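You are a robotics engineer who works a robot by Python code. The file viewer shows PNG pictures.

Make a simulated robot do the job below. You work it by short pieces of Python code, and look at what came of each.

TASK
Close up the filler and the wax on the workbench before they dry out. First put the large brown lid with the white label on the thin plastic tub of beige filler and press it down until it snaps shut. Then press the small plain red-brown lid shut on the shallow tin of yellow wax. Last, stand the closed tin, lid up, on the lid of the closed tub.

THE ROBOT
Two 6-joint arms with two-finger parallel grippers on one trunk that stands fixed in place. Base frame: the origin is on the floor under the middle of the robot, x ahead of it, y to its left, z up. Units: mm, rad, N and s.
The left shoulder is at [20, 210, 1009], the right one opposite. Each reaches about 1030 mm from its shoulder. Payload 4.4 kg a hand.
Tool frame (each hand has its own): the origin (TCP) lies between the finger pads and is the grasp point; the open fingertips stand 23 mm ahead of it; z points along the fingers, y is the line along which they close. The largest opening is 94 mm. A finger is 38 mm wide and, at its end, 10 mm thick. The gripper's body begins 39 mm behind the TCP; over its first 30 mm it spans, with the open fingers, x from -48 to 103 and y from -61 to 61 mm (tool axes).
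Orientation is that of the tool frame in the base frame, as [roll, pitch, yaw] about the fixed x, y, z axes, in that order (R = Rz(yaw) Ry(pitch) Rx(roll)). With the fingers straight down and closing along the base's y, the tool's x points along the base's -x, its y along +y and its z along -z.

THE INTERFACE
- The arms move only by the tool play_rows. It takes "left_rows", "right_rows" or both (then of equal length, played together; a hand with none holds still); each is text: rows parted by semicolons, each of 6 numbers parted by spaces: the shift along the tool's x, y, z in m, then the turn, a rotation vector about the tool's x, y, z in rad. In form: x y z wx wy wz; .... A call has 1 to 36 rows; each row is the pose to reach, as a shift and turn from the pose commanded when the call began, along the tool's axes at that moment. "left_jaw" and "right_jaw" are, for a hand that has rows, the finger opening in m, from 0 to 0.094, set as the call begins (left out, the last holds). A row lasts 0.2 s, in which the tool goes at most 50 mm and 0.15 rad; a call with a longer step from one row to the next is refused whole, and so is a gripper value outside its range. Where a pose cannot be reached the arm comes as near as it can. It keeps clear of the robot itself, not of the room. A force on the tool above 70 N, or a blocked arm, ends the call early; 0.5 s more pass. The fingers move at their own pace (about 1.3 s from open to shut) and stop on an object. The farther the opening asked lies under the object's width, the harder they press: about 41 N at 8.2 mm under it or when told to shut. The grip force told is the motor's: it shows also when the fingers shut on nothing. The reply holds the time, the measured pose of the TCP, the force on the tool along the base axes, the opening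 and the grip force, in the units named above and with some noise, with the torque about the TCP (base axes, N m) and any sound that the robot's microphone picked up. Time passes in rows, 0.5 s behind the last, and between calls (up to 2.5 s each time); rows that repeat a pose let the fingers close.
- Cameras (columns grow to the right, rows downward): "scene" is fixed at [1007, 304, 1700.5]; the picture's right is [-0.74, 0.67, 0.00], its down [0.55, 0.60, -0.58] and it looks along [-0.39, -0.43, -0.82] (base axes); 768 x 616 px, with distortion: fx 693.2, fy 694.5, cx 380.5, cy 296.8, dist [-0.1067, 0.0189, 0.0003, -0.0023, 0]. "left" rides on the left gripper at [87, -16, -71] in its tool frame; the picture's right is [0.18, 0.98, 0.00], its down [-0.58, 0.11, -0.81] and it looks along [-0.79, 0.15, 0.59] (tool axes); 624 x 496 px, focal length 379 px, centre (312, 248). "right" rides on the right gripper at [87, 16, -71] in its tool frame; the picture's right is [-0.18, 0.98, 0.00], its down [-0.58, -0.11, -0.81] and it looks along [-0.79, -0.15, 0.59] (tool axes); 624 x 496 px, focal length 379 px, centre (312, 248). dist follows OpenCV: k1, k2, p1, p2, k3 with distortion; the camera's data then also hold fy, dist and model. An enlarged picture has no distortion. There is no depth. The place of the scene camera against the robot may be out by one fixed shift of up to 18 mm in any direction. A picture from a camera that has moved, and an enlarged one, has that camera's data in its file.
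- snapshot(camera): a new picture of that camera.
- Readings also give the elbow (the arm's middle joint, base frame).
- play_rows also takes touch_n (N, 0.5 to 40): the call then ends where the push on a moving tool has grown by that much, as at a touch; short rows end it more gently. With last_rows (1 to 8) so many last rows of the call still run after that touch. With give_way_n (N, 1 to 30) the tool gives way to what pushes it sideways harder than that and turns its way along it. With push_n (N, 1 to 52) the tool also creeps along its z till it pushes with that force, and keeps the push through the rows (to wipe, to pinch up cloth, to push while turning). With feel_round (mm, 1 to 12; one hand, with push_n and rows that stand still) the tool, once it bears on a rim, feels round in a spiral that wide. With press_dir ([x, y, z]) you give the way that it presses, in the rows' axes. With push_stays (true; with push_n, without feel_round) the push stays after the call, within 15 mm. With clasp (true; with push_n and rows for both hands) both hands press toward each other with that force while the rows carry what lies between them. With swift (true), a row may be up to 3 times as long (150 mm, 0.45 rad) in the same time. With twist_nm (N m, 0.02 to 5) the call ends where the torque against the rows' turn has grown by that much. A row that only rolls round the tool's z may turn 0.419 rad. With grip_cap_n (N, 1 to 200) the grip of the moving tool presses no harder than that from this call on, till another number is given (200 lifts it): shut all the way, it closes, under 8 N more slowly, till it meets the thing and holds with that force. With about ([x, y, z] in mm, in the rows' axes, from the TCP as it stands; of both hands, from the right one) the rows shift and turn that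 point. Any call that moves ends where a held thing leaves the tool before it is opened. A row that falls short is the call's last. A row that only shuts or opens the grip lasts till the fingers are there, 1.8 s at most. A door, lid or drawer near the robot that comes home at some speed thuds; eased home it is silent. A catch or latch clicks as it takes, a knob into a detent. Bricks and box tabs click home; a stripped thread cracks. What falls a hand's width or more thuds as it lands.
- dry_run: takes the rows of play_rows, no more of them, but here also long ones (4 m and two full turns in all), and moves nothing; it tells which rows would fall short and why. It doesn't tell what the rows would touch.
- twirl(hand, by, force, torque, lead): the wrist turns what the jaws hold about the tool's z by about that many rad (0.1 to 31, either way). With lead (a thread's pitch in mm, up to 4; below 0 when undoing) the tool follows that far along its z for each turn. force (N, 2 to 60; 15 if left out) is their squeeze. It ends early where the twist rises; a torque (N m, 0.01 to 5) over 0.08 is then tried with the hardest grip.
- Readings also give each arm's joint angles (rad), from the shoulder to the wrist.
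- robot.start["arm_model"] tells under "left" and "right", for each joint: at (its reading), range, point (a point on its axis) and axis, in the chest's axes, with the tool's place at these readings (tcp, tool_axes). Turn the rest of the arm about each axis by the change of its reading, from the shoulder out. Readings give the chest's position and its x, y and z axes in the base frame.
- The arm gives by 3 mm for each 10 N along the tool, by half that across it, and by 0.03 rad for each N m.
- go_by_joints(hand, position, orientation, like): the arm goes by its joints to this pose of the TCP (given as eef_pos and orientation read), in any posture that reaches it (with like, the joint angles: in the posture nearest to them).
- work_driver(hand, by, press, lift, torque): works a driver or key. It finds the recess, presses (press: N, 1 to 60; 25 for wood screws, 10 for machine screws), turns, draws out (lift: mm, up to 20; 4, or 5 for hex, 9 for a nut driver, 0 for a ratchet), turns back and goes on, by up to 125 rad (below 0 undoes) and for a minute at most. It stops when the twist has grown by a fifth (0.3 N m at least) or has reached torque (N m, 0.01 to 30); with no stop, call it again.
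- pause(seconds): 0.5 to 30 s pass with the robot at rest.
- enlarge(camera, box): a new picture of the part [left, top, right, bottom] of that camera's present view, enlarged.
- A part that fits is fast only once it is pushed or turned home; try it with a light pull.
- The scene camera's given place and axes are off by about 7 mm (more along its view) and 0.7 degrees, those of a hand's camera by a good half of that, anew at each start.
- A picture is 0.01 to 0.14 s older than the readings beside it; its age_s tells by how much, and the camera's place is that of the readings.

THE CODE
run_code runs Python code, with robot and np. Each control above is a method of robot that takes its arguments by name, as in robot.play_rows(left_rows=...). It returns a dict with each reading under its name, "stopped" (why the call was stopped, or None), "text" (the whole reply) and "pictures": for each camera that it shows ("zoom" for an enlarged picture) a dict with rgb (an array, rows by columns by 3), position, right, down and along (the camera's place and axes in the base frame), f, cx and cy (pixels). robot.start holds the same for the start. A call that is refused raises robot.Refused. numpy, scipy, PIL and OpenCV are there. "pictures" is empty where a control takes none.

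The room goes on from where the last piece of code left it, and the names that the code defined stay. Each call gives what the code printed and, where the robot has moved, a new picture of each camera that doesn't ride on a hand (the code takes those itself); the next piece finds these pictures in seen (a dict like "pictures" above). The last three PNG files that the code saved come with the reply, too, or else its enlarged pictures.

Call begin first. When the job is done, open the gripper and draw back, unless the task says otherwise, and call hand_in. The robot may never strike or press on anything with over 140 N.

Request:
begin()

```text
The code runs in /workdir/runs/start0.
clock: 0.0
left_eef_pos: [539.0, 211.6, 1207.0]
left_orientation: [-3.141, 0.0, -3.14]
left_contact_force: [-0.5, -0.1, -1.0]
left_moment: [0.02, 0.01, 0.01]
left_finger_gap: 94.2
left_finger_force: 0.0
left_joint angles: [-0.365, 0.271, 0.0, 1.703, -0.337, 1.311, 0.475]
left_elbow: [173.1, 304.8, 1440.4]
right_eef_pos: [627.2, -224.0, 1166.7]
right_orientation: [3.14, 0.0, 3.141]
right_contact_force: [0.2, -0.4, -0.9]
right_moment: [0.01, -0.01, 0.0]
right_finger_gap: 94.0
right_finger_force: 0.0
right_joint angles: [-0.274, 0.461, 0.0, 1.504, -0.351, 1.293, 0.391]
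right_elbow: [255.2, -284.8, 1409.2]
chest position: [-0.2, -0.2, 1008.9]
chest axes: [[1.0, 0.0, 0.0], [0.0, 1.0, 0.0], [0.0, 0.0, 1.0]]
at 0 s; pictures: scene
```

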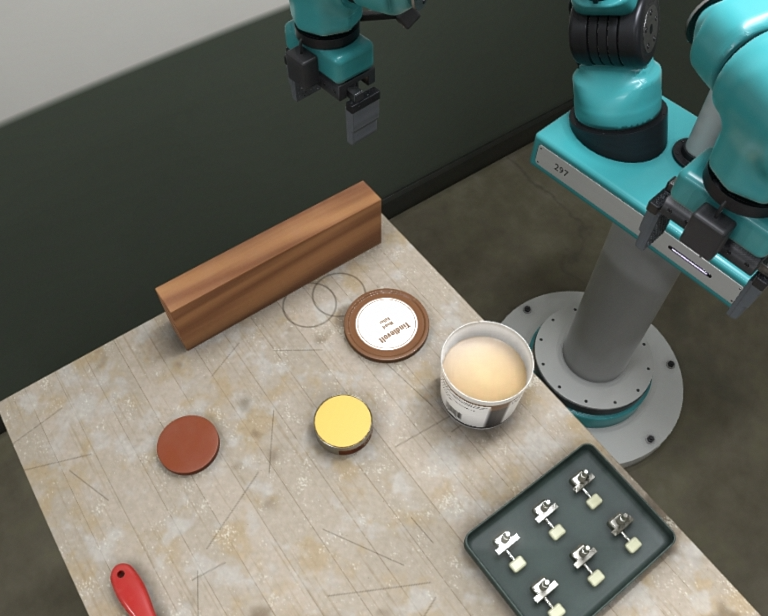

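```python
import numpy as np, cv2
from PIL import Image
print(robot.start.keys())
for k,v in robot.start.items():
    if k not in('pictures',): print(k, v)
for k,v in robot.start['pictures'].items():
    print(k,{a:b for a,b in v.items() if a!='rgb'})
L0=robot.snapshot(camera='left'); R0=robot.snapshot(camera='right')
for r in (L0,R0):
    for k,v in r['pictures'].items():
        print(k,{a:b for a,b in v.items() if a!='rgb'})
        Image.fromarray(v['rgb']).save(f'{k}0.png')
z=robot.enlarge(camera='scene',box=[300,260,560,470])
Image.fromarray(z['pictures']['zoom']['rgb']).save('z0.png')
print({a:b for a,b in z['pictures']['zoom'].items() if a!='rgb'})
```

```text
dict_keys(['stopped', 'text', 'clock', 'left_eef_pos', 'left_orientation', 'left_contact_force', 'left_moment', 'left_finger_gap', 'left_finger_force', 'left_joint angles', 'left_elbow', 'right_eef_pos', 'right_orientation', 'right_contact_force', 'right_moment', 'right_finger_gap', 'right_finger_force', 'right_joint angles', 'right_elbow', 'chest position', 'chest axes', 'pictures', 'arm_model'])
stopped None
text clock: 0.0
left_eef_pos: [539.0, 211.6, 1207.0]
left_orientation: [-3.141, 0.0, -3.14]
left_contact_force: [-0.5, -0.1, -1.0]
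left_moment: [0.02, 0.01, 0.01]
left_finger_gap: 94.2
left_finger_force: 0.0
left_joint angles: [-0.365, 0.271, 0.0, 1.703, -0.337, 1.311, 0.475]
left_elbow: [173.1, 304.8, 1440.4]
right_eef_pos: [627.2, -224.0, 1166.7]
right_orientation: [3.14, 0.0, 3.141]
right_contact_force: [0.2, -0.4, -0.9]
right_moment: [0.01, -0.01, 0.0]
right_finger_gap: 94.0
right_finger_force: 0.0
right_joint angles: [-0.274, 0.461, 0.0, 1.504, -0.351, 1.293, 0.391]
right_elbow: [255.2, -284.8, 1409.2]
chest position: [-0.2, -0.2, 1008.9]
chest axes: [[1.0, 0.0, 0.0], [0.0, 1.0, 0.0], [0.0, 0.0, 1.0]]
clock 0.0
left_eef_pos [539.0, 211.6, 1207.0]
left_orientation [-3.141, 0.0, -3.14]
left_contact_force [-0.5, -0.1, -1.0]
left_moment [0.02, 0.01, 0.01]
left_finger_gap 94.2
left_finger_force 0.0
left_joint angles [-0.365, 0.271, 0.0, 1.703, -0.337, 1.311, 0.475]
left_elbow [173.1, 304.8, 1440.4]
right_eef_pos [627.2, -224.0, 1166.7]
right_orientation [3.14, 0.0, 3.141]
right_contact_force [0.2, -0.4, -0.9]
right_moment [0.01, -0.01, 0.0]
right_finger_gap 94.0
right_finger_force 0.0
right_joint angles [-0.274, 0.461, 0.0, 1.504, -0.351, 1.293, 0.391]
right_elbow [255.2, -284.8, 1409.2]
chest position [-0.2, -0.2, 1008.9]
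chest axes [[1.0, 0.0, 0.0], [0.0, 1.0, 0.0], [0.0, 0.0, 1.0]]
arm_model {'left': {'at': [-0.3646, 0.27088, 0.0, 1.70327, -0.33615, 1.31004, 0.47438], 'range': [[-2.25147, 2.25147], [-1.46608, 2.05949], [0.0, 0.0], [0.03491, 2.56563], [-2.86234, 2.86234], [-2.00713, 2.00713], [-3.00197, 3.00197]], 'point': [[20.0, 148.4, -167.7], [20.0, 209.6, 0.0], [55.1, 243.4, 131.6], [173.9, 305.2, 433.0], [290.7, 260.3, 440.1], [539.5, 211.6, 375.4], [539.5, 211.4, 305.4]], 'axis': [[0.0, 0.3429, 0.9394], [0.3565, 0.8776, -0.3204], [0.0, 0.0, 0.0], [0.3565, 0.8776, -0.3204], [-0.8593, 0.4426, 0.2563], [0.4575, 0.8892, -0.0017], [-0.0007, 0.0022, 1.0]], 'slides': [False, False, False, False, False, False, False], 'tcp': [539.6, 211.2, 198.4], 'tool_axes': [[-1.0, 0.0008, -0.0007], [0.0008, 1.0, -0.0022], [0.0007, -0.0022, -1.0]]}, 'right': {'at': [-0.27349, 0.46042, 0.0, 1.50395, -0.35029, 1.29259, 0.39008], 'range': [[-2.25147, 2.25147], [-1.46608, 2.05949], [0.0, 0.0], [0.03491, 2.56563], [-2.86234, 2.86234], [-2.00713, 2.00713], [-3.00197, 3.00197]], 'point': [[20.0, -148.4, -167.7], [20.0, -209.6, 0.0], [80.0, -236.9, 123.8], [255.4, -285.0, 399.0], [376.0, -250.6, 403.5], [626.8, -223.8, 334.3], [626.8, -223.7, 264.3]], 'axis': [[0.0, 0.3429, -0.9394], [-0.2702, 0.9044, 0.3302], [0.0, 0.0, 0.0], [-0.2702, 0.9044, 0.3302], [0.8892, 0.3659, -0.2746], [-0.3805, 0.9248, 0.0002], [0.0, 0.0002, -1.0]], 'slides': [False, False, False, False, False, False, False], 'tcp': [626.8, -223.7, 157.3], 'tool_axes': [[-1.0, -0.0002, 0.0], [-0.0002, 1.0, 0.0002], [0.0, 0.0002, -1.0]]}}
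scene {'position': array([1007. ,  304. , 1700.5]), 'right': array([-0.7417,  0.6707,  0.    ]), 'down': array([ 0.5469,  0.6048, -0.5788]), 'along': array([-0.3882, -0.4293, -0.8154]), 'f': 693.2, 'cx': 380.5, 'cy': 296.8, 'fy': 694.5, 'dist': array([-0.1067,  0.0189,  0.0003, -0.0023,  0.    ]), 'model': 'radial', 'age_s': 0.05}
right {'position': array([ 540.4, -207.5, 1237.5]), 'right': array([ 1.828e-01,  9.831e-01, -7.000e-04]), 'down': array([ 0.5804, -0.1073,  0.8072]), 'along': array([ 0.7936, -0.148 , -0.5902]), 'f': 379.2, 'cx': 312.0, 'cy': 248.0, 'age_s': 0.036}
left {'position': array([ 452.6,  195.8, 1279.5]), 'right': array([-0.1832,  0.9831, -0.0026]), 'down': array([0.5809, 0.1104, 0.8065]), 'along': array([ 0.7931,  0.1462, -0.5912]), 'f': 379.2, 'cx': 312.0, 'cy': 248.0, 'age_s': 0.027}
left {'position': array([ 452.6,  195.8, 1279.5]), 'right': array([-0.1832,  0.9831, -0.0026]), 'down': array([0.5809, 0.1104, 0.8065]), 'along': array([ 0.7931,  0.1462, -0.5912]), 'f': 379.2, 'cx': 312.0, 'cy': 248.0, 'age_s': 0.027}
right {'position': array([ 540.4, -207.5, 1237.5]), 'right': array([ 1.828e-01,  9.831e-01, -7.000e-04]), 'down': array([ 0.5804, -0.1073,  0.8072]), 'along': array([ 0.7936, -0.148 , -0.5902]), 'f': 379.2, 'cx': 312.0, 'cy': 248.0, 'age_s': 0.036}
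{'position': array([1007. ,  304. , 1700.5]), 'right': array([-0.7417,  0.6707,  0.    ]), 'down': array([ 0.5469,  0.6048, -0.5788]), 'along': array([-0.3882, -0.4293, -0.8154]), 'f': 2003.4, 'cx': 237.3, 'cy': 107.1, 'age_s': 0.05}
at 0 s; pictures: left0.png, right0.png, z0.png
```

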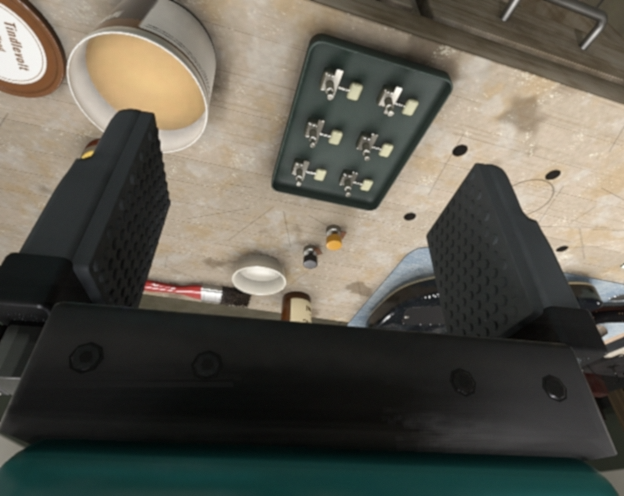

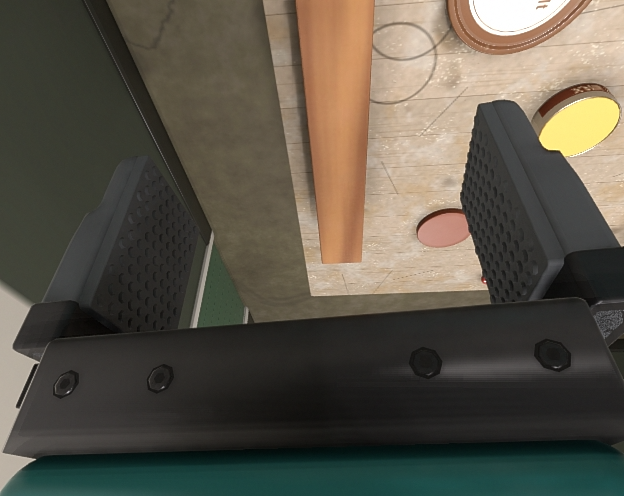

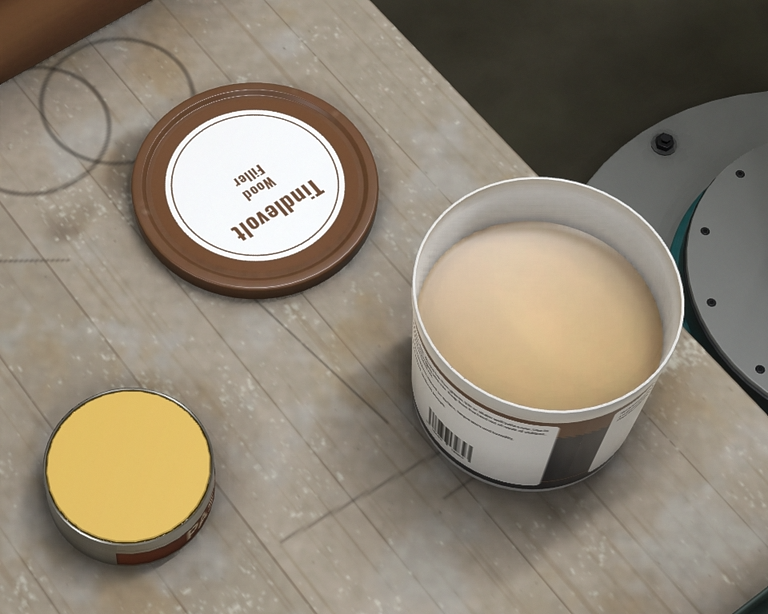

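```python
from scipy.spatial.transform import Rotation as Rot
from scipy.optimize import least_squares
def ray(p,u,v):
    if 'dist' in p and p.get('dist') is not None:
        K=np.array([[p['f'],0,p['cx']],[0,p.get('fy',p['f']),p['cy']],[0,0,1]])
        x,y=cv2.undistortPoints(np.array([[[u,v]]],float),K,np.array(p['dist'],float))[0,0]
    else:
        x=(u-p['cx'])/p['f'];y=(v-p['cy'])/p['f']
    d=x*np.array(p['right'])+y*np.array(p['down'])+np.array(p['along'])
    return np.array(p['position'],float),d/np.linalg.norm(d)
def proj(p,X):
    X=np.atleast_2d(X)-np.array(p['position'])
    c=np.stack([X@p['right'],X@p['down'],X@p['along']],1)
    if 'dist' in p and p.get('dist') is not None:
        K=np.array([[p['f'],0,p['cx']],[0,p.get('fy',p['f']),p['cy']],[0,0,1]])
        return cv2.projectPoints(c,np.zeros(3),np.zeros(3),K,np.array(p['dist'],float))[0][:,0]
    return np.stack([p['cx']+p['f']*c[:,0]/c[:,2],p['cy']+p['f']*c[:,1]/c[:,2]],1)
def tri(*obs):
    A=np.zeros((3,3));b=np.zeros(3);rs=[]
    for p,u,v in obs:
        o,d=ray(p,u,v);M=np.eye(3)-np.outer(d,d);A+=M;b+=M@o;rs.append((o,M))
    X=np.linalg.solve(A,b)
    return X.round(1),[round(float(np.linalg.norm(M@(X-o))),1) for o,M in rs]
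def onz(p,u,v,z):
    o,d=ray(p,u,v);return o+d*(z-o[2])/d[2]
S0=robot.start['pictures']['scene'];Lp=L0['pictures']['left'];Rp=R0['pictures']['right']
print('tin',tri((S0,343,421),(Rp,580,123)))
print('red',tri((S0,188,443),(Rp,445,227)))
print('tub',tri((S0,486,361),(Lp,137,88)))
print('tablecorner',tri((S0,0,402),(Rp,310,295)))
print('block',tri((S0,156,289),(Rp,321,263)))
print('peg',tri((S0,594,502),(Lp,355,91)),tri((S0,633,547),(Lp,410,107)),tri((S0,518,565),(Lp,319,175)))
```

```text
tin (array([799.8,   2.8, 931. ]), [3.0, 3.0])
red (array([ 954.5, -104.7,  918. ]), [1.2, 1.2])
tub (array([643.5,  87.3, 999.1]), [1.6, 1.6])
tablecorner (array([1108.9, -316.5,  914.7]), [0.6, 0.6])
block (array([ 877. , -259.3, 1007.5]), [1.4, 1.4])
peg (array([652.4, 275.9, 931.7]), [0.5, 0.5]) (array([660.2, 338.2, 929.5]), [1.4, 1.4]) (array([768.9, 263.2, 931.1]), [0.6, 0.6])
at 0 s; pictures: none, as the robot has not moved
```

```python
Z={}
for n,b in dict(lid=[326,275,446,371],tub=[415,315,560,435],tin=[293,385,393,465],red=[138,405,238,485]).items():
    Z[n]=robot.enlarge(camera='scene',box=b)['pictures']['zoom']
    print(n,Z[n]['f'],Z[n]['cx'],Z[n]['cy'],Z[n]['rgb'].shape)
Image.fromarray(Z['lid']['rgb']).save('a.png');Image.fromarray(Z['tub']['rgb']).save('b.png')
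Image.fromarray(np.hstack([Z['tin']['rgb'],Z['red']['rgb']])).save('c.png')
```

```text
lid 4429.3 348.3 139.4 (614, 768, 3)
tub 3504.7 -163.4 -91.9 (614, 768, 3)
tin 5264.7 669.9 -669.6 (614, 768, 3)
red 5141.0 1830.6 -805.5 (614, 768, 3)
at 0 s; pictures: a.png, b.png, c.png
```

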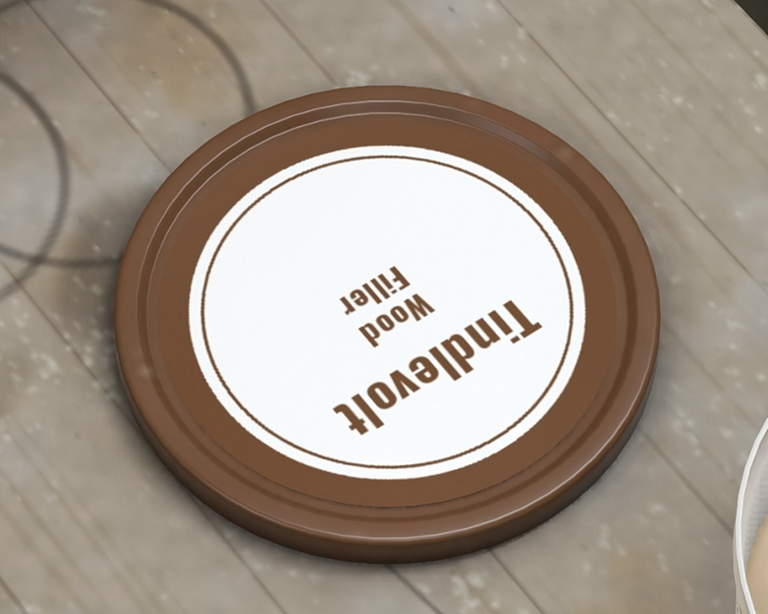

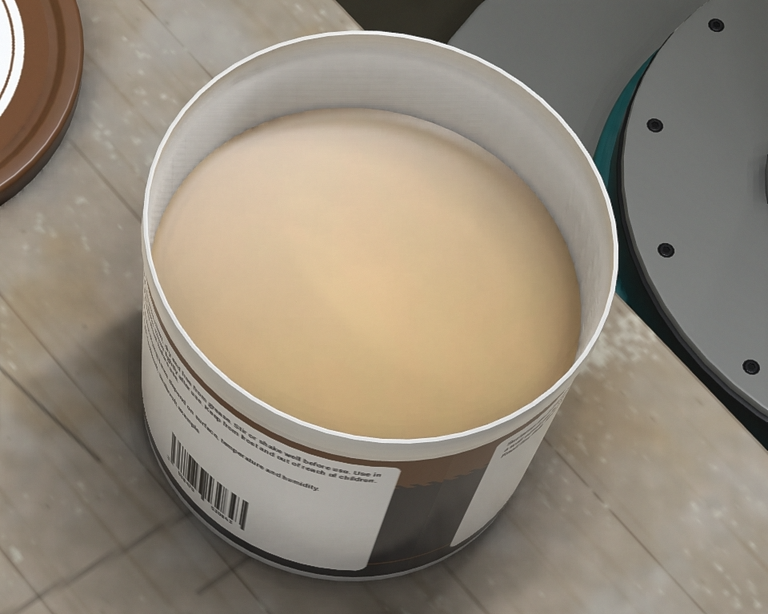

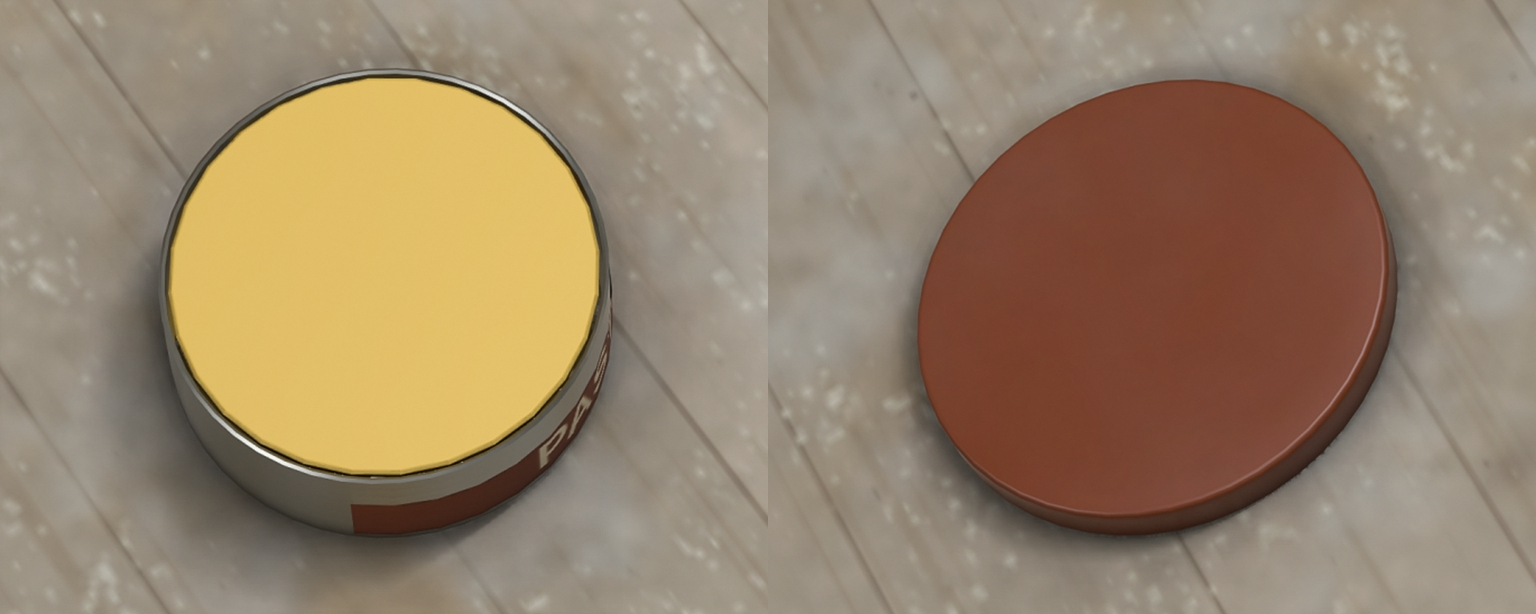

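```python
def circ(p,pts,z):
    P=np.array([onz(p,u,v,z)[:2] for u,v in pts])
    r=least_squares(lambda q:np.linalg.norm(P-q[:2],axis=1)-q[2],[*P.mean(0),40])
    return r.x.round(1),np.abs(r.fun).max().round(2)
print('lid',circ(Z['lid'],[(116,310),(385,86),(660,310),(390,541),(200,150),(580,160)],919))
print('lidlabel',circ(Z['lid'],[(189,310),(385,146),(586,310),(390,479)],917))
print('tub',circ(Z['tub'],[(143,215),(360,30),(618,255),(400,443)],999))
print('tub bottom',circ(Z['tub'],[(350,580),(180,495),(480,530),(250,555)],910))
print('tin',circ(Z['tin'],[(160,280),(390,68),(609,265),(385,484)],931))
print('tin bottom',circ(Z['tin'],[(380,536),(200,440),(560,465),(280,512)],910))
print('red',circ(Z['red'],[(918-768,330),(1190-768,80),(1387-768,260),(1120-768,514)],918))
print('edge',onz(S0,385,216,910),onz(S0,535,378,910),onz(S0,757,612,910), onz(S0,0,402,910))
print('block',[onz(S0,u,v,z).round() for u,v,z in[(187,349,910),(381,241,910),(156,289,1007),(363,181,1007),(381,198,1007),(171,314,1007)]])
print('tray',[onz(S0,u,v,925).round() for u,v in[(465,541),(590,444),(676,536)]])
```

```text
lid (array([657.9, -70. ,  57. ]), np.float64(0.71))
lidlabel (array([657.2, -70.5,  41.9]), np.float64(0.02))
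tub (array([640.9,  85.8,  54.6]), np.float64(0.13))
tub bottom (array([640.7,  85.6,  47.2]), np.float64(0.02))
tin (array([797.4,   4.5,  35.8]), np.float64(0.16))
tin bottom (array([796.4,   4.3,  36.7]), np.float64(0.11))
red (array([ 954.5, -103.4,   37.5]), np.float64(0.03))
edge [ 524.24277461 -219.57363636  910.        ] [568.19374509 118.54651477 910.        ] [607.15912712 483.65728508 910.        ] [1109.2898417 -319.4422604  910.       ]
block [array([ 880., -222.,  910.]), array([ 562., -187.,  910.]), array([ 877., -258., 1007.]), array([ 562., -224., 1007.]), array([ 565., -183., 1007.]), array([ 883., -213., 1007.])]
tray [array([791., 205., 925.]), array([596., 227., 925.]), array([611., 367., 925.])]
at 0 s; pictures: none, as the robot has not moved
```

```python
z=robot.enlarge(camera='scene',box=[250,0,430,150]);Image.fromarray(z['pictures']['zoom']['rgb']).save('a.png')
z=robot.enlarge(camera='scene',box=[590,150,768,330]);Image.fromarray(z['pictures']['zoom']['rgb']).save('b.png')
last=robot.start
def pose(h,r=None):
    r=r or last
    return np.array(r[h+'_eef_pos'],float),Rot.from_euler('xyz',r[h+'_orientation']).as_matrix()
def Rdown(xdir_deg,tilt_deg=0):
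    # tool x along base heading xdir; tilt>0: hand's body leans toward tool +x
    a=np.radians(xdir_deg);x=np.array([np.cos(a),np.sin(a),0]);z=np.array([0,0,-1.]);y=np.cross(z,x)
    R=np.stack([x,y,z],1)
    return R@Rot.from_rotvec([0,-np.radians(tilt_deg),0]).as_matrix()
def rowstr(p0,R0,poses):
    return '; '.join(' '.join('%.5f'%v for v in [*(R0.T@(np.array(p)-p0)/1000),*Rot.from_matrix(R0.T@R).as_rotvec()]) for p,R in poses)
def dry(**t):
    kw={}
    for h,ps in t.items():
        p0,R0=pose(h);kw[h+'_rows']=rowstr(p0,R0,ps)
    return robot.dry_run(**kw)
C=np.array([658,-70,935.])
for ang in (90,45,20,0):
    u=np.array([np.cos(np.radians(ang)),np.sin(np.radians(ang)),0])
    up=np.array([0,0,200.])
    try:
        r=dry(left=[(C+200*u+up,Rdown(max(ang,45))),(C+120*u+up,Rdown(ang)),(C+70*u,Rdown(ang))],right=[(C-150*u+up,Rdown(ang+180)),(C-120*u+up,Rdown(ang+180)),(C-70*u,Rdown(ang+180))])
        print(ang,r['text'])
    except Exception as e: print(ang,e)
print(Rdown(180,20).round(2))
```

```text
90 left hand would fall short: row 3 (row 3: the arm would meet the other arm; short by 116.0 mm and 0.0 rad; another posture of the arm reaches the last pose)
right hand would fall short: row 3 (row 3: the arm would meet the other arm; short by 113.0 mm and 0.0 rad; another posture of the arm reaches the last pose)
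45 left hand would fall short: row 3 (row 3: the arm would meet the other arm; short by 56.0 mm and 0.0 rad; another posture of the arm reaches the last pose)
20 left hand would fall short: row 1, 2, 3 (row 1: the arm is stretched; short by 74.0 mm and 0.436 rad; another posture of the arm reaches the last pose)
right hand would fall short: row 3 (row 3: the arm would meet the other arm; short by 191.0 mm and 0.0 rad; another posture of the arm reaches the last pose)
0 left hand would fall short: row 1, 2, 3 (row 1: the arm is stretched; short by 110.0 mm and 0.593 rad; another posture of the arm reaches the last pose)
[[-0.94  0.    0.34]
 [ 0.    1.   -0.  ]
 [-0.34  0.   -0.94]]
at 0 s; pictures: scene, a.png, b.png
```

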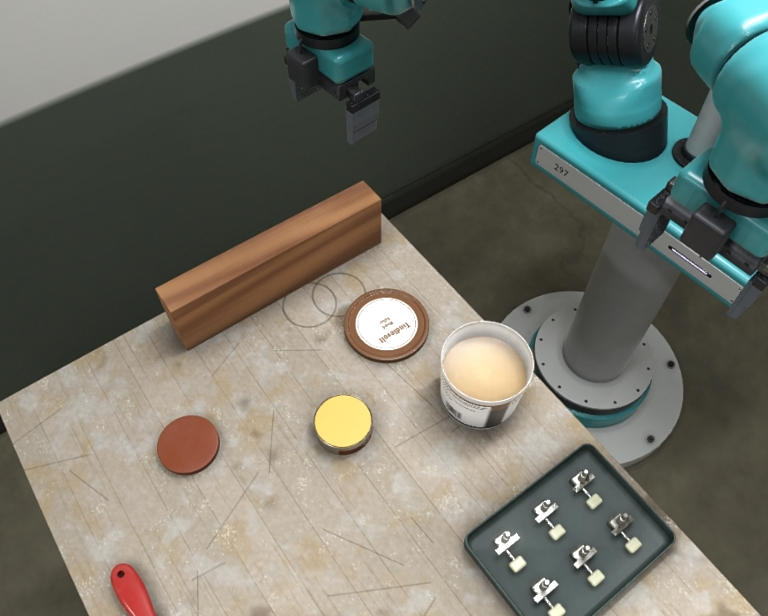

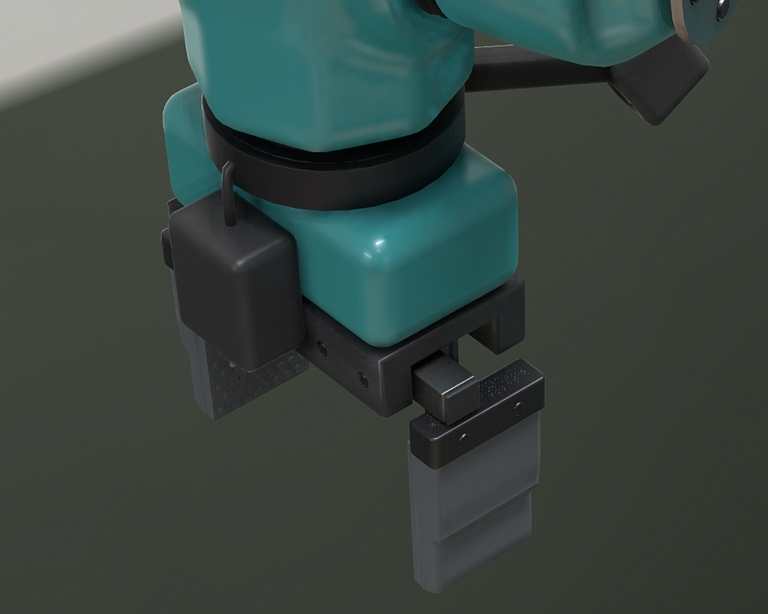

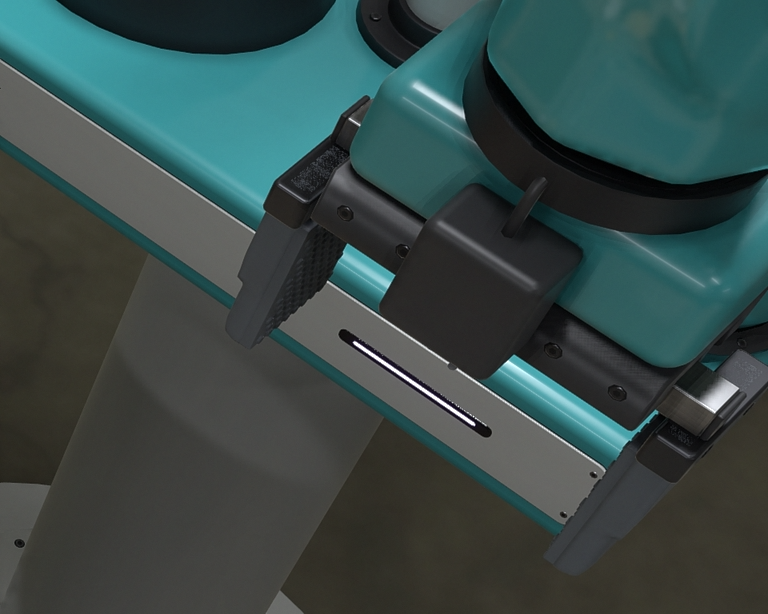

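```python
import re
def uvec(a): return np.array([np.cos(np.radians(a)),np.sin(np.radians(a)),0])
def test(C,ang,dl,dr,hl,hr,tl=0,tr=0):
    u=uvec(ang);C=np.array(C,float)
    RL=Rdown(hl,tl);RR=Rdown(hr,tr)
    r=dry(left=[(C+(dl+60)*u+[0,0,60],RL),(C+(dl+60)*u,RL),(C+dl*u,RL)],right=[(C-(dr+60)*u+[0,0,60],RR),(C-(dr+60)*u,RR),(C-dr*u,RR)])
    return r['text']
for C in ([658,-70,935],[641,86,1025]):
  for ang in (90,60,30,0,120,150):
    print(C,ang,'2f-2f',test(C,ang,70,70,ang,ang+180))
```

```text
[658, -70, 935] 90 2f-2f left hand would fall short: row 3 (row 3: the arm would meet the other arm; short by 21.0 mm and 0.0 rad; another posture of the arm reaches the last pose)
right hand would fall short: row 3 (row 3: the arm would meet the other arm; short by 31.0 mm and 0.0 rad; another posture of the arm reaches the last pose)
[658, -70, 935] 60 2f-2f left hand would fall short: row 3 (row 3: the arm would meet the other arm; short by 12.0 mm and 0.0 rad; another posture of the arm reaches the last pose)
right hand would fall short: row 3 (row 3: the arm would meet the other arm; short by 11.0 mm and 0.0 rad; another posture of the arm reaches the last pose)
[658, -70, 935] 30 2f-2f left hand would fall short: row 3 (row 3: the arm would meet the other arm; short by 14.0 mm and 0.0 rad; another posture of the arm reaches the last pose)
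right hand would fall short: row 3 (row 3: the arm would meet the other arm; short by 10.0 mm and 0.0 rad; another posture of the arm reaches the last pose)
[658, -70, 935] 0 2f-2f left hand would fall short: row 1, 2, 3 (row 1: joint 6 at its end (1 is at the shoulder); short by 96.0 mm and 0.698 rad; another posture of the arm reaches the last pose)
[658, -70, 935] 120 2f-2f left hand would fall short: row 3 (row 3: the arm would meet the other arm; short by 16.0 mm and 0.0 rad; another posture of the arm reaches the last pose)
right hand would fall short: row 3 (row 3: the arm would meet the other arm; short by 10.0 mm and 0.0 rad; another posture of the arm reaches the last pose)
[658, -70, 935] 150 2f-2f left hand would fall short: row 3 (row 3: the arm would meet the other arm; short by 11.0 mm and 0.0 rad; another posture of the arm reaches the last pose)
right hand would fall short: row 3 (row 3: the arm would meet the other arm; short by 20.0 mm and 0.0 rad; another posture of the arm reaches the last pose)
[641, 86, 1025] 90 2f-2f left hand would fall short: row 3 (row 3: the arm would meet the other arm; short by 21.0 mm and 0.0 rad; another posture of the arm reaches the last pose)
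right hand would fall short: row 3 (row 3: the arm would meet the other arm; short by 22.0 mm and 0.0 rad; another posture of the arm reaches the last pose)
[641, 86, 1025] 60 2f-2f left hand would fall short: row 3 (row 3: the arm would meet the other arm; short by 21.0 mm and 0.0 rad; another posture of the arm reaches the last pose)
right hand would fall short: row 3 (row 3: the arm would meet the other arm; short by 10.0 mm and 0.0 rad; another posture of the arm reaches the last pose)
[641, 86, 1025] 30 2f-2f left hand would fall short: row 3 (row 3: the arm would meet the other arm; short by 11.0 mm and 0.0 rad; another posture of the arm reaches the last pose)
right hand would fall short: row 3 (row 3: the arm would meet the other arm; short by 11.0 mm and 0.0 rad; another posture of the arm reaches the last pose)
[641, 86, 1025] 0 2f-2f left hand would fall short: row 1, 2, 3 (row 1: joint 6 at its end (1 is at the shoulder); short by 52.0 mm and 0.576 rad; another posture of the arm reaches the last pose)
right hand would fall short: row 1 (row 1: the arm would meet the other arm; short by 43.0 mm and 0.0 rad; another posture of the arm reaches the last pose)
[641, 86, 1025] 120 2f-2f left hand would fall short: row 3 (row 3: the arm would meet the other arm; short by 11.0 mm and 0.0 rad; another posture of the arm reaches the last pose)
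right hand would fall short: row 3 (row 3: the arm would meet the other arm; short by 11.0 mm and 0.0 rad; another posture of the arm reaches the last pose)
[641, 86, 1025] 150 2f-2f left hand would fall short: row 3 (row 3: the arm would meet the other arm; short by 11.0 mm and 0.0 rad; another posture of the arm reaches the last pose)
right hand would fall short: row 3 (row 3: the arm would meet the other arm; short by 11.0 mm and 0.0 rad; another posture of the arm reaches the last pose)
at 0 s; pictures: scene
```

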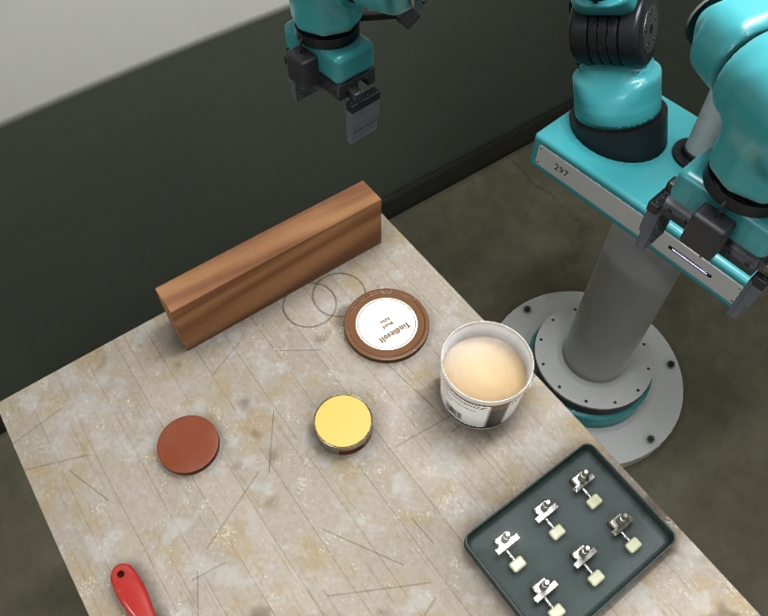

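```python
def test2(C,ang,dl,dr,hl,hr,tl=0,tr=0):
    u=uvec(ang);C=np.array(C,float)
    RL=Rdown(hl,tl);RR=Rdown(hr,tr)
    L=[(np.array([560,260,1130.]),Rdown((180+hl)/2)),(C+(dl+60)*u+[0,0,60],RL),(C+(dl+60)*u,RL),(C+(dl+10)*u,RL),(C+dl*u,RL)]
    Rr=[(np.array([560,-260,1130.]),Rdown((180+hr)/2)),(C-(dr+60)*u+[0,0,60],RR),(C-(dr+60)*u,RR),(C-(dr+10)*u,RR),(C-dr*u,RR)]
    return dry(left=L,right=Rr)['text'].replace('another posture of the arm reaches the last pose','').replace('\n',' | ')
for C in ([658,-70,935],[641,86,1025]):
  for ang in (20,160):
    for d in (75,78,81,84):
        print(C,ang,d,'2f-2f',test2(C,ang,d,d,ang,ang+180))
    for dr in (90,100,110):
        print(C,ang,dr,'L2f-Rflat',test2(C,ang,70,dr,ang,ang+90))
        print(C,ang,dr,'Lflat-R2f',test2(C,ang,dr,70,ang+90,ang+180))
```

```text
[658, -70, 935] 20 75 2f-2f left hand would fall short: row 4, 5 (row 4: the arm would meet the other arm; short by 7.0 mm and 0.0 rad; ) | right hand would fall short: row 5 (row 5: the arm would meet the other arm; short by 9.0 mm and 0.0 rad; )
[658, -70, 935] 20 78 2f-2f every row is in reach
[658, -70, 935] 20 81 2f-2f every row is in reach
[658, -70, 935] 20 84 2f-2f left hand would fall short: row 5 (row 5: the arm would meet the other arm; short by 10.0 mm and 0.0 rad; )
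[658, -70, 935] 20 90 L2f-Rflat every row is in reach
[658, -70, 935] 20 90 Lflat-R2f every row is in reach
[658, -70, 935] 20 100 L2f-Rflat left hand would fall short: row 5 (row 5: the arm would meet the other arm; short by 6.0 mm and 0.0 rad; )
[658, -70, 935] 20 100 Lflat-R2f left hand would fall short: row 5 (row 5: the arm would meet the other arm; short by 9.0 mm and 0.0 rad; )
[658, -70, 935] 20 110 L2f-Rflat every row is in reach
[658, -70, 935] 20 110 Lflat-R2f every row is in reach
[658, -70, 935] 160 75 2f-2f every row is in reach
[658, -70, 935] 160 78 2f-2f left hand would fall short: row 4, 5 (row 4: the arm would meet the other arm; short by 9.0 mm and 0.0 rad; ) | right hand would fall short: row 5 (row 5: the arm would meet the other arm; short by 11.0 mm and 0.0 rad; )
[658, -70, 935] 160 81 2f-2f left hand would fall short: row 4, 5 (row 4: the arm would meet the other arm; short by 4.0 mm and 0.0 rad; ) | right hand would fall short: row 5 (row 5: the arm would meet the other arm; short by 11.0 mm and 0.0 rad; )
[658, -70, 935] 160 84 2f-2f every row is in reach
[658, -70, 935] 160 90 L2f-Rflat left hand would fall short: row 4, 5 (row 4: the arm would meet the other arm; short by 8.0 mm and 0.0 rad; ) | right hand would fall short: row 5 (row 5: the arm would meet the other arm; short by 11.0 mm and 0.0 rad; )
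[658, -70, 935] 160 90 Lflat-R2f left hand would fall short: row 4, 5 (row 4: the arm would meet the other arm; short by 5.0 mm and 0.0 rad; ) | right hand would fall short: row 5 (row 5: the arm would meet the other arm; short by 11.0 mm and 0.0 rad; )
[658, -70, 935] 160 100 L2f-Rflat every row is in reach
[658, -70, 935] 160 100 Lflat-R2f every row is in reach
[658, -70, 935] 160 110 L2f-Rflat left hand would fall short: row 5 (row 5: the arm would meet the other arm; short by 9.0 mm and 0.0 rad; )
[658, -70, 935] 160 110 Lflat-R2f every row is in reach
[641, 86, 1025] 20 75 2f-2f every row is in reach
[641, 86, 1025] 20 78 2f-2f left hand would fall short: row 5 (row 5: the arm would meet the other arm; short by 12.0 mm and 0.0 rad; ) | right hand would fall short: row 4, 5 (row 4: the arm would meet the other arm; short by 13.0 mm and 0.0 rad; )
[641, 86, 1025] 20 81 2f-2f left hand would fall short: row 5 (row 5: the arm would meet the other arm; short by 12.0 mm and 0.0 rad; ) | right hand would fall short: row 4, 5 (row 4: the arm would meet the other arm; short by 8.0 mm and 0.0 rad; )
[641, 86, 1025] 20 84 2f-2f left hand would fall short: row 4, 5 (row 4: the arm would meet the other arm; short by 4.0 mm and 0.0 rad; ) | right hand would fall short: row 5 (row 5: the arm would meet the other arm; short by 9.0 mm and 0.0 rad; )
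[641, 86, 1025] 20 90 L2f-Rflat left hand would fall short: row 4, 5 (row 4: the arm would meet the other arm; short by 12.0 mm and 0.0 rad; ) | right hand would fall short: row 5 (row 5: the arm would meet the other arm; short by 9.0 mm and 0.0 rad; )
[641, 86, 1025] 20 90 Lflat-R2f every row is in reach
[641, 86, 1025] 20 100 L2f-Rflat every row is in reach
[641, 86, 1025] 20 100 Lflat-R2f left hand would fall short: row 2, 4, 5 (row 2: the arm would meet the other arm; short by 7.0 mm and 0.017 rad; ) | right hand would fall short: row 5 (row 5: the arm would meet the other arm; short by 10.0 mm and 0.0 rad; )
[641, 86, 1025] 20 110 L2f-Rflat left hand would fall short: row 5 (row 5: the arm would meet the other arm; short by 8.0 mm and 0.0 rad; )
[641, 86, 1025] 20 110 Lflat-R2f right hand would fall short: row 2, 3 (row 2: the arm would meet the other arm; short by 11.0 mm and 0.0 rad; )
[641, 86, 1025] 160 75 2f-2f every row is in reach
[641, 86, 1025] 160 78 2f-2f left hand would fall short: row 4, 5 (row 4: the arm would meet the other arm; short by 11.0 mm and 0.0 rad; ) | right hand would fall short: row 5 (row 5: the arm would meet the other arm; short by 10.0 mm and 0.0 rad; )
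[641, 86, 1025] 160 81 2f-2f left hand would fall short: row 4, 5 (row 4: the arm would meet the other arm; short by 6.0 mm and 0.0 rad; ) | right hand would fall short: row 5 (row 5: the arm would meet the other arm; short by 11.0 mm and 0.0 rad; )
[641, 86, 1025] 160 84 2f-2f every row is in reach
[641, 86, 1025] 160 90 L2f-Rflat every row is in reach
[641, 86, 1025] 160 90 Lflat-R2f left hand would fall short: row 4, 5 (row 4: the arm would meet the other arm; short by 4.0 mm and 0.0 rad; ) | right hand would fall short: row 5 (row 5: the arm would meet the other arm; short by 11.0 mm and 0.0 rad; )
[641, 86, 1025] 160 100 L2f-Rflat left hand would fall short: row 4, 5 (row 4: the arm would meet the other arm; short by 10.0 mm and 0.0 rad; ) | right hand would fall short: row 5 (row 5: the arm would meet the other arm; short by 8.0 mm and 0.0 rad; )
[641, 86, 1025] 160 100 Lflat-R2f left hand would fall short: row 5 (row 5: the arm would meet the other arm; short by 9.0 mm and 0.0 rad; )
[641, 86, 1025] 160 110 L2f-Rflat left hand would fall short: row 4, 5 (row 4: the arm would meet the other arm; short by 6.0 mm and 0.0 rad; ) | right hand would fall short: row 2, 5 (row 2: the arm is stretched; short by 7.0 mm and 0.017 rad; )
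[641, 86, 1025] 160 110 Lflat-R2f every row is in reach
at 0 s; pictures: scene
```

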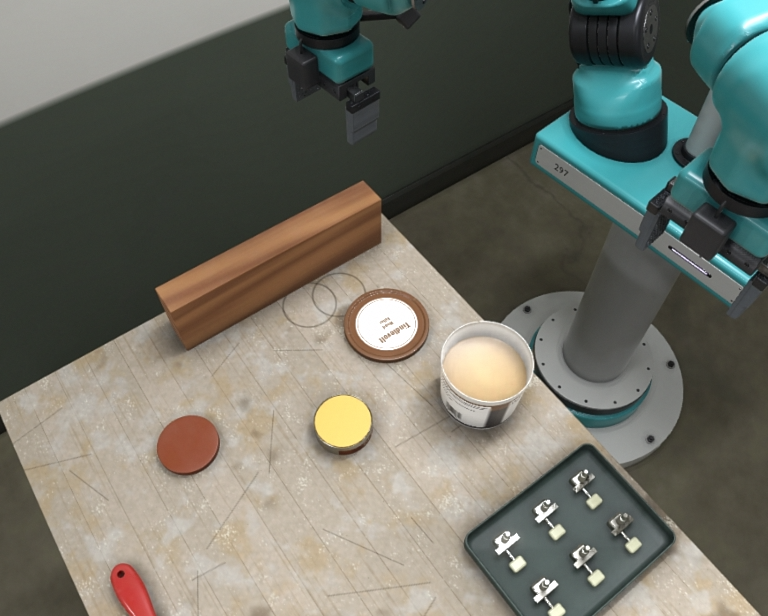

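```python
from scipy.spatial.transform import Slerp
def show(r,hs=('left','right')):
    print('t',r['clock'],'stopped',r['stopped'])
    for h in hs:
        p,R=pose(h,r)
        print(' ',h,p,'x',R[:,0].round(3),'z',R[:,2].round(3),'F',r[h+'_contact_force'],'M',r[h+'_moment'],'gap',r[h+'_finger_gap'],r[h+'_finger_force'])
    ex=[l for l in r['text'].split('\n') if not re.match(r'(clock|left_|right_|chest)',l)]
    if ex: print('  TEXT:',ex)
def play(**kw):
    global last
    last=robot.play_rows(**kw);return last
def path(p0,R0,p1,R1,n):
    sl=Slerp([0,1],Rot.from_matrix([R0,R1]))
    return [(p0+(p1-p0)*s,sl(s).as_matrix()) for s in np.arange(1,n+1)/n]
def move(step=35,rstep=0.12,jaw={},hold=0,quiet=False,**t):
    kw={k:t.pop(k) for k in list(t) if k not in('left','right')}
    n=1;st={}
    for h,(p,R) in t.items():
        p0,R0=pose(h);R=R0 if R is None else R;p=np.array(p,float);st[h]=(p0,R0,p,R)
        n=max(n,int(np.ceil(np.linalg.norm(p-p0)/step)),int(np.ceil(Rot.from_matrix(R0.T@R).magnitude()/rstep)))
    assert n+hold<=36,n
    for h,(p0,R0,p,R) in st.items():
        ps=path(p0,R0,p,R,n)+[(p,R)]*hold
        kw[h+'_rows']=rowstr(p0,R0,ps)
        if h in jaw: kw[h+'_jaw']=jaw[h]/1000
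    r=play(**kw)
    if not quiet or r['stopped']: show(r,list(t))
    return r
CAMP={'left':np.array([87,-16,-71.]),'right':np.array([87,16,-71.])}
def camR(h):
    s=1 if h=='left' else -1
    M=np.array([[s*.1828,.9831,0],[-.5805,s*.1080,-.807],[-.7935,s*.1475,.5905]]).T
    U,_,V=np.linalg.svd(M);return U@V
def viewpose(h,T,R,d,px=(312,120)):
    v=np.array([(px[0]-312)/379.2,(px[1]-248)/379.2,1]);v/=np.linalg.norm(v)
    return np.array(T,float)-R@(camR(h)@v*d+CAMP[h]),R
views=[]
def snap(h,name=None):
    r=robot.snapshot(camera=h);p=r['pictures'][h];p['hand']=h
    p['tcp']=pose(h,r) if h+'_eef_pos' in r else pose(h)
    views.append(p)
    if name: Image.fromarray(p['rgb']).save(name)
    return p
print(viewpose('left',[641,86,999],Rdown(180,-15),260)[0],viewpose('right',[658,-70,919],Rdown(200,-15),330)[0])
move(left=([570,230,1200],Rdown(180)),right=viewpose('right',[660,0,950],Rdown(200,-15),380),hold=2)
p=snap('right','a.png');print(p.keys(), robot.snapshot(camera='right').keys())
```

```text
[ 619.50287103   74.63933113 1151.3257843 ] [ 609.34420224  -67.78040199 1136.86295447]
t 2.0 stopped None
  left [ 570.3  229.9 1199.7] x [-1.    -0.002  0.   ] z [ 0.    -0.001 -1.   ] F [-0.1, -1.5, -0.1] M [0.02, 0.01, 0.01] gap 94.2 0.0
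  right [ 594.5    1.5 1213.8] x [-0.908 -0.33   0.26 ] z [-0.244 -0.089 -0.966] F [-0.1, 0.0, -0.2] M [0.01, -0.04, 0.03] gap 94.0 0.1
  TEXT: ["left joints allow a turn about the tool's z of: [3.316, -2.443]", "right joints allow a turn about the tool's z of: [2.618, -3.316]"]
dict_keys(['position', 'right', 'down', 'along', 'f', 'cx', 'cy', 'age_s', 'rgb', 'hand', 'tcp']) dict_keys(['stopped', 'text', 'taken', 'pictures'])
at 2 s; pictures: scene, a.png
```

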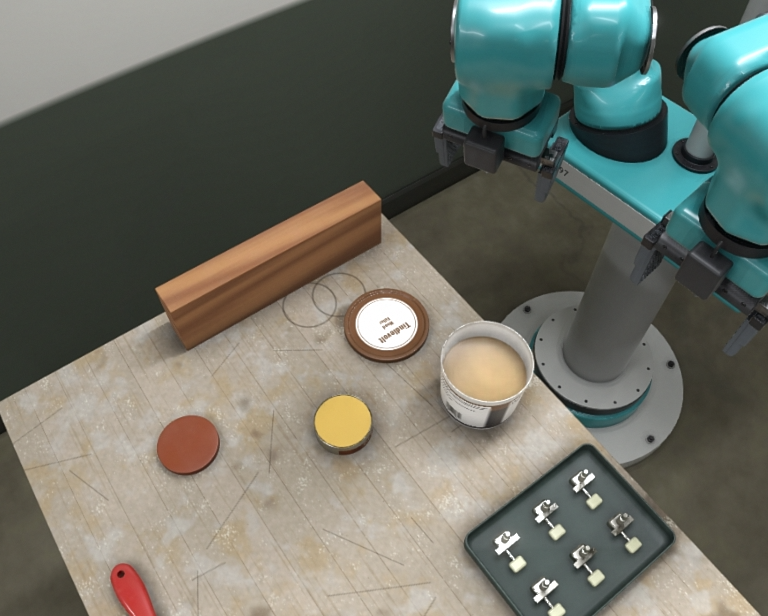

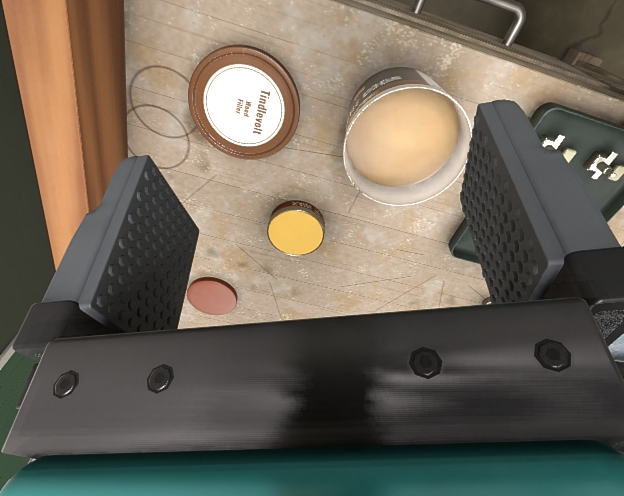

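```python
def zoom(h,box,name=None):
    p=robot.enlarge(camera=h,box=box)['pictures']['zoom'];p['hand']=h
    if h!='scene':p['tcp']=pose(h)
    if name: Image.fromarray(p['rgb']).save(name)
    return p
V=[]
def grab(h):
    p=snap(h);z=zoom(h,[130,0,500,300]);V.append((h,p,z));return p
grab('right')
move(left=([520,400,1220],Rdown(180)),quiet=True)
for hd,tl,T,d in [(250,-15,[670,10,950],360),(290,-5,[670,10,950],350),(150,-15,[670,10,950],360),(105,-5,[670,10,950],350),(180,-28,[680,10,950],320)]:
    tp=viewpose('right',T,Rdown(hd,tl),d)
    t=dry(right=[tp])['text']
    print(hd,tp[0].round(),t)
    if 'every row' in t:
        move(right=tp,hold=3,quiet=True);grab('right')
Image.fromarray(np.vstack([np.hstack([v[1]['rgb'] for v in V[i:i+2]]+[np.zeros((496,624,3),'uint8')]*(2-len(V[i:i+2]))) for i in range(0,len(V),2)])).save('a.png')
```

```text
250 [ 631.  -34. 1196.] every row is in reach
290 [ 682.  -84. 1174.] every row is in reach
150 [ 633.   56. 1196.] every row is in reach
105 [ 666.  104. 1174.] every row is in reach
180 [ 686.   28. 1163.] right hand would fall short: row 1 (row 1: joint 5 at its end (1 is at the shoulder); short by 16.0 mm and 0.279 rad; no clear posture reaches the last pose from here; it does with the tool turned by [0.332, -0.367, -0.175] rad about the base axes)
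at 15 s; pictures: scene, a.png
```

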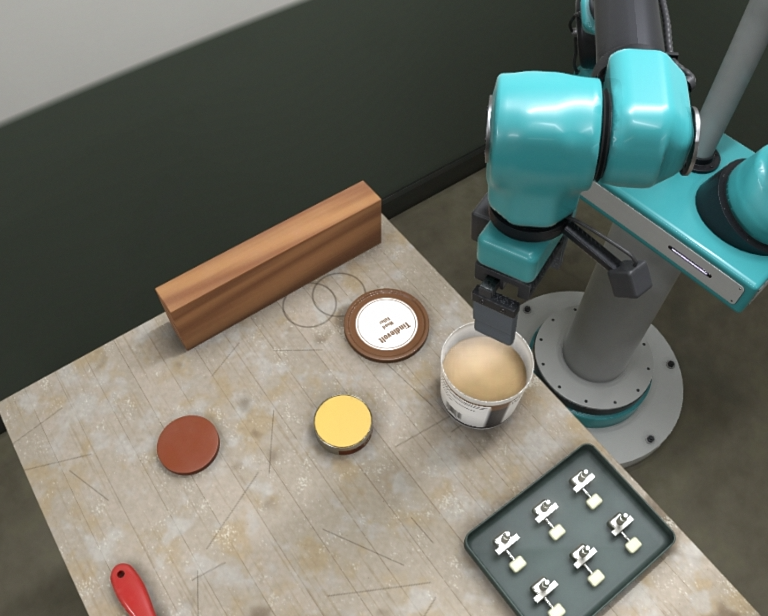

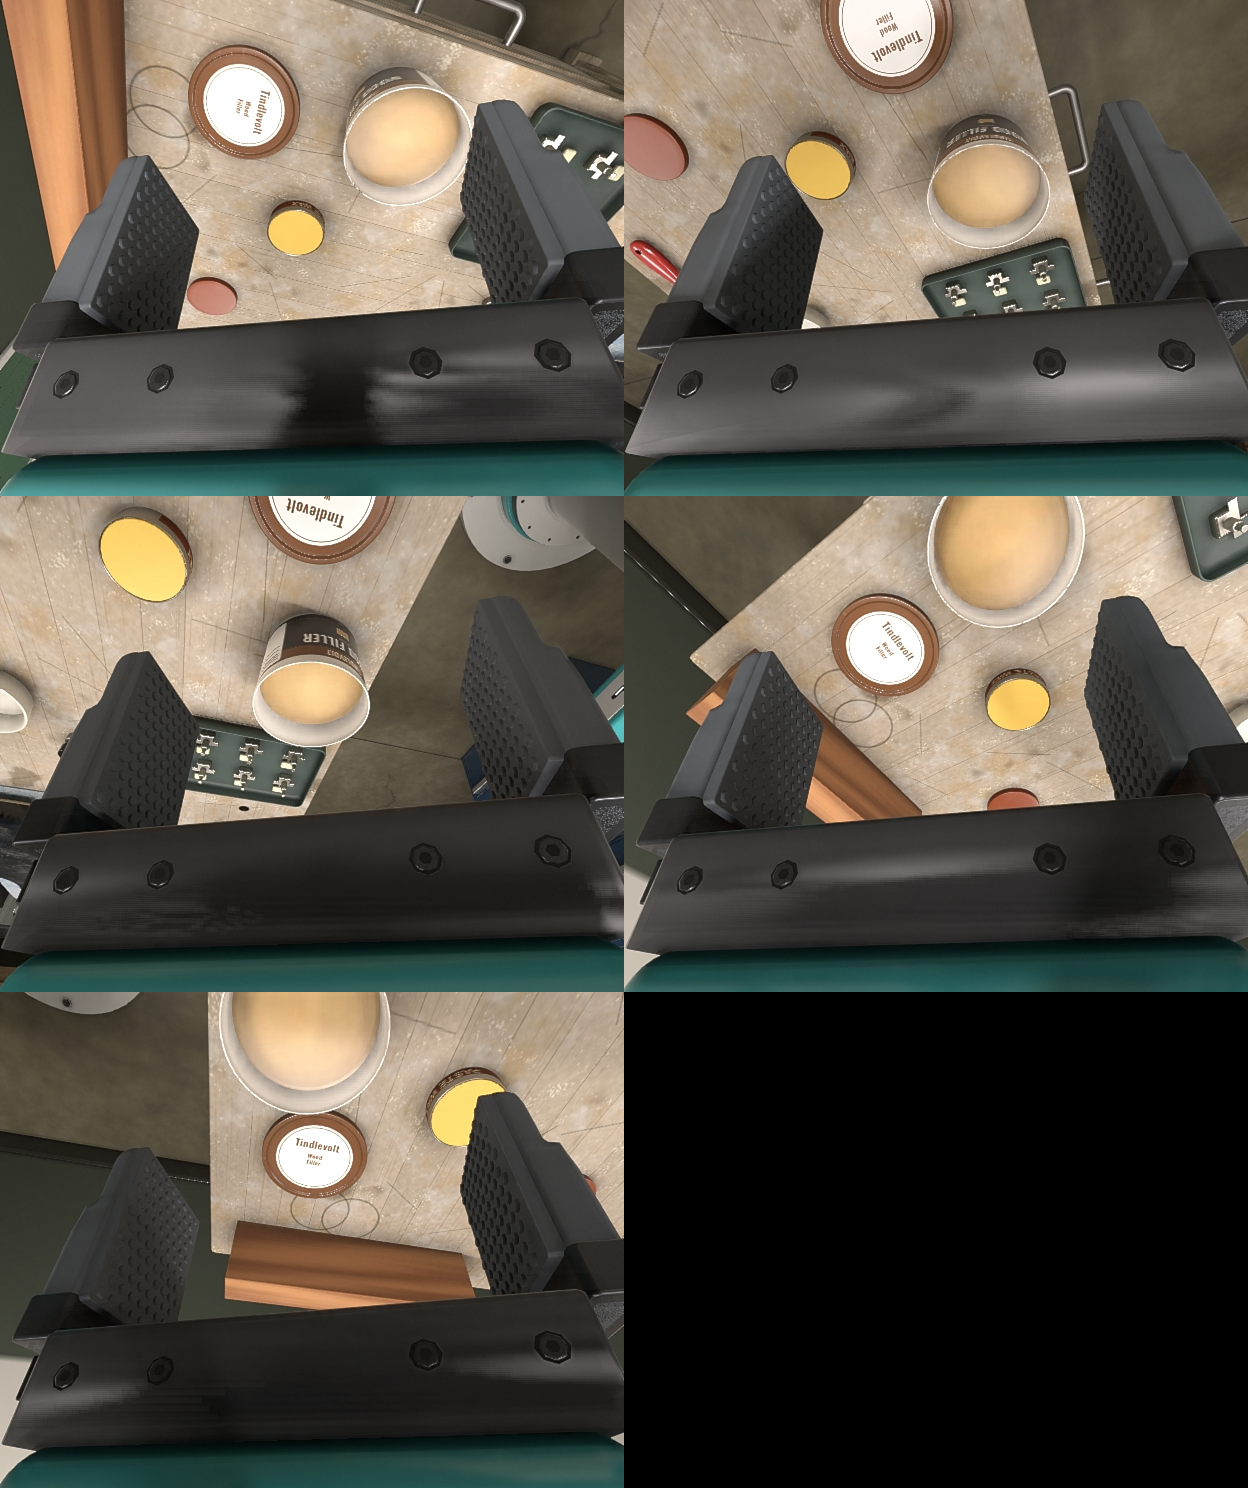

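```python
move(right=([560,-200,1220],Rdown(180)),quiet=True)
move(right=([520,-400,1220],Rdown(180)),quiet=True)
for hd,tl,T,d in [(160,-15,[660,0,950],380),(110,-15,[670,10,950],360),(70,-5,[670,10,950],350),(200,-15,[670,10,950],360),(255,-5,[670,10,950],350)]:
    tp=viewpose('left',T,Rdown(hd,tl),d)
    t=dry(left=[tp])['text']
    print(hd,tp[0].round(),t)
    if 'every row' in t:
        move(left=tp,hold=3,quiet=True);grab('left')
move(left=([540,260,1220],Rdown(180)),quiet=True)
SZ=zoom('scene',[130,200,560,545],'b.png')
W=V[5:]
Image.fromarray(np.vstack([np.hstack([v[1]['rgb'] for v in W[i:i+2]]+[np.zeros((496,624,3),'uint8')]*(2-len(W[i:i+2]))) for i in range(0,len(W),2)])).save('a.png')
```

```text
160 [ 5.940e+02 -1.000e+00  1.215e+03] every row is in reach
110 [ 631.   54. 1196.] every row is in reach
70 [ 682.  104. 1174.] every row is in reach
200 [ 626.  -29. 1196.] every row is in reach
255 [ 666.  -84. 1174.] every row is in reach
at 36 s; pictures: scene, b.png, a.png
```

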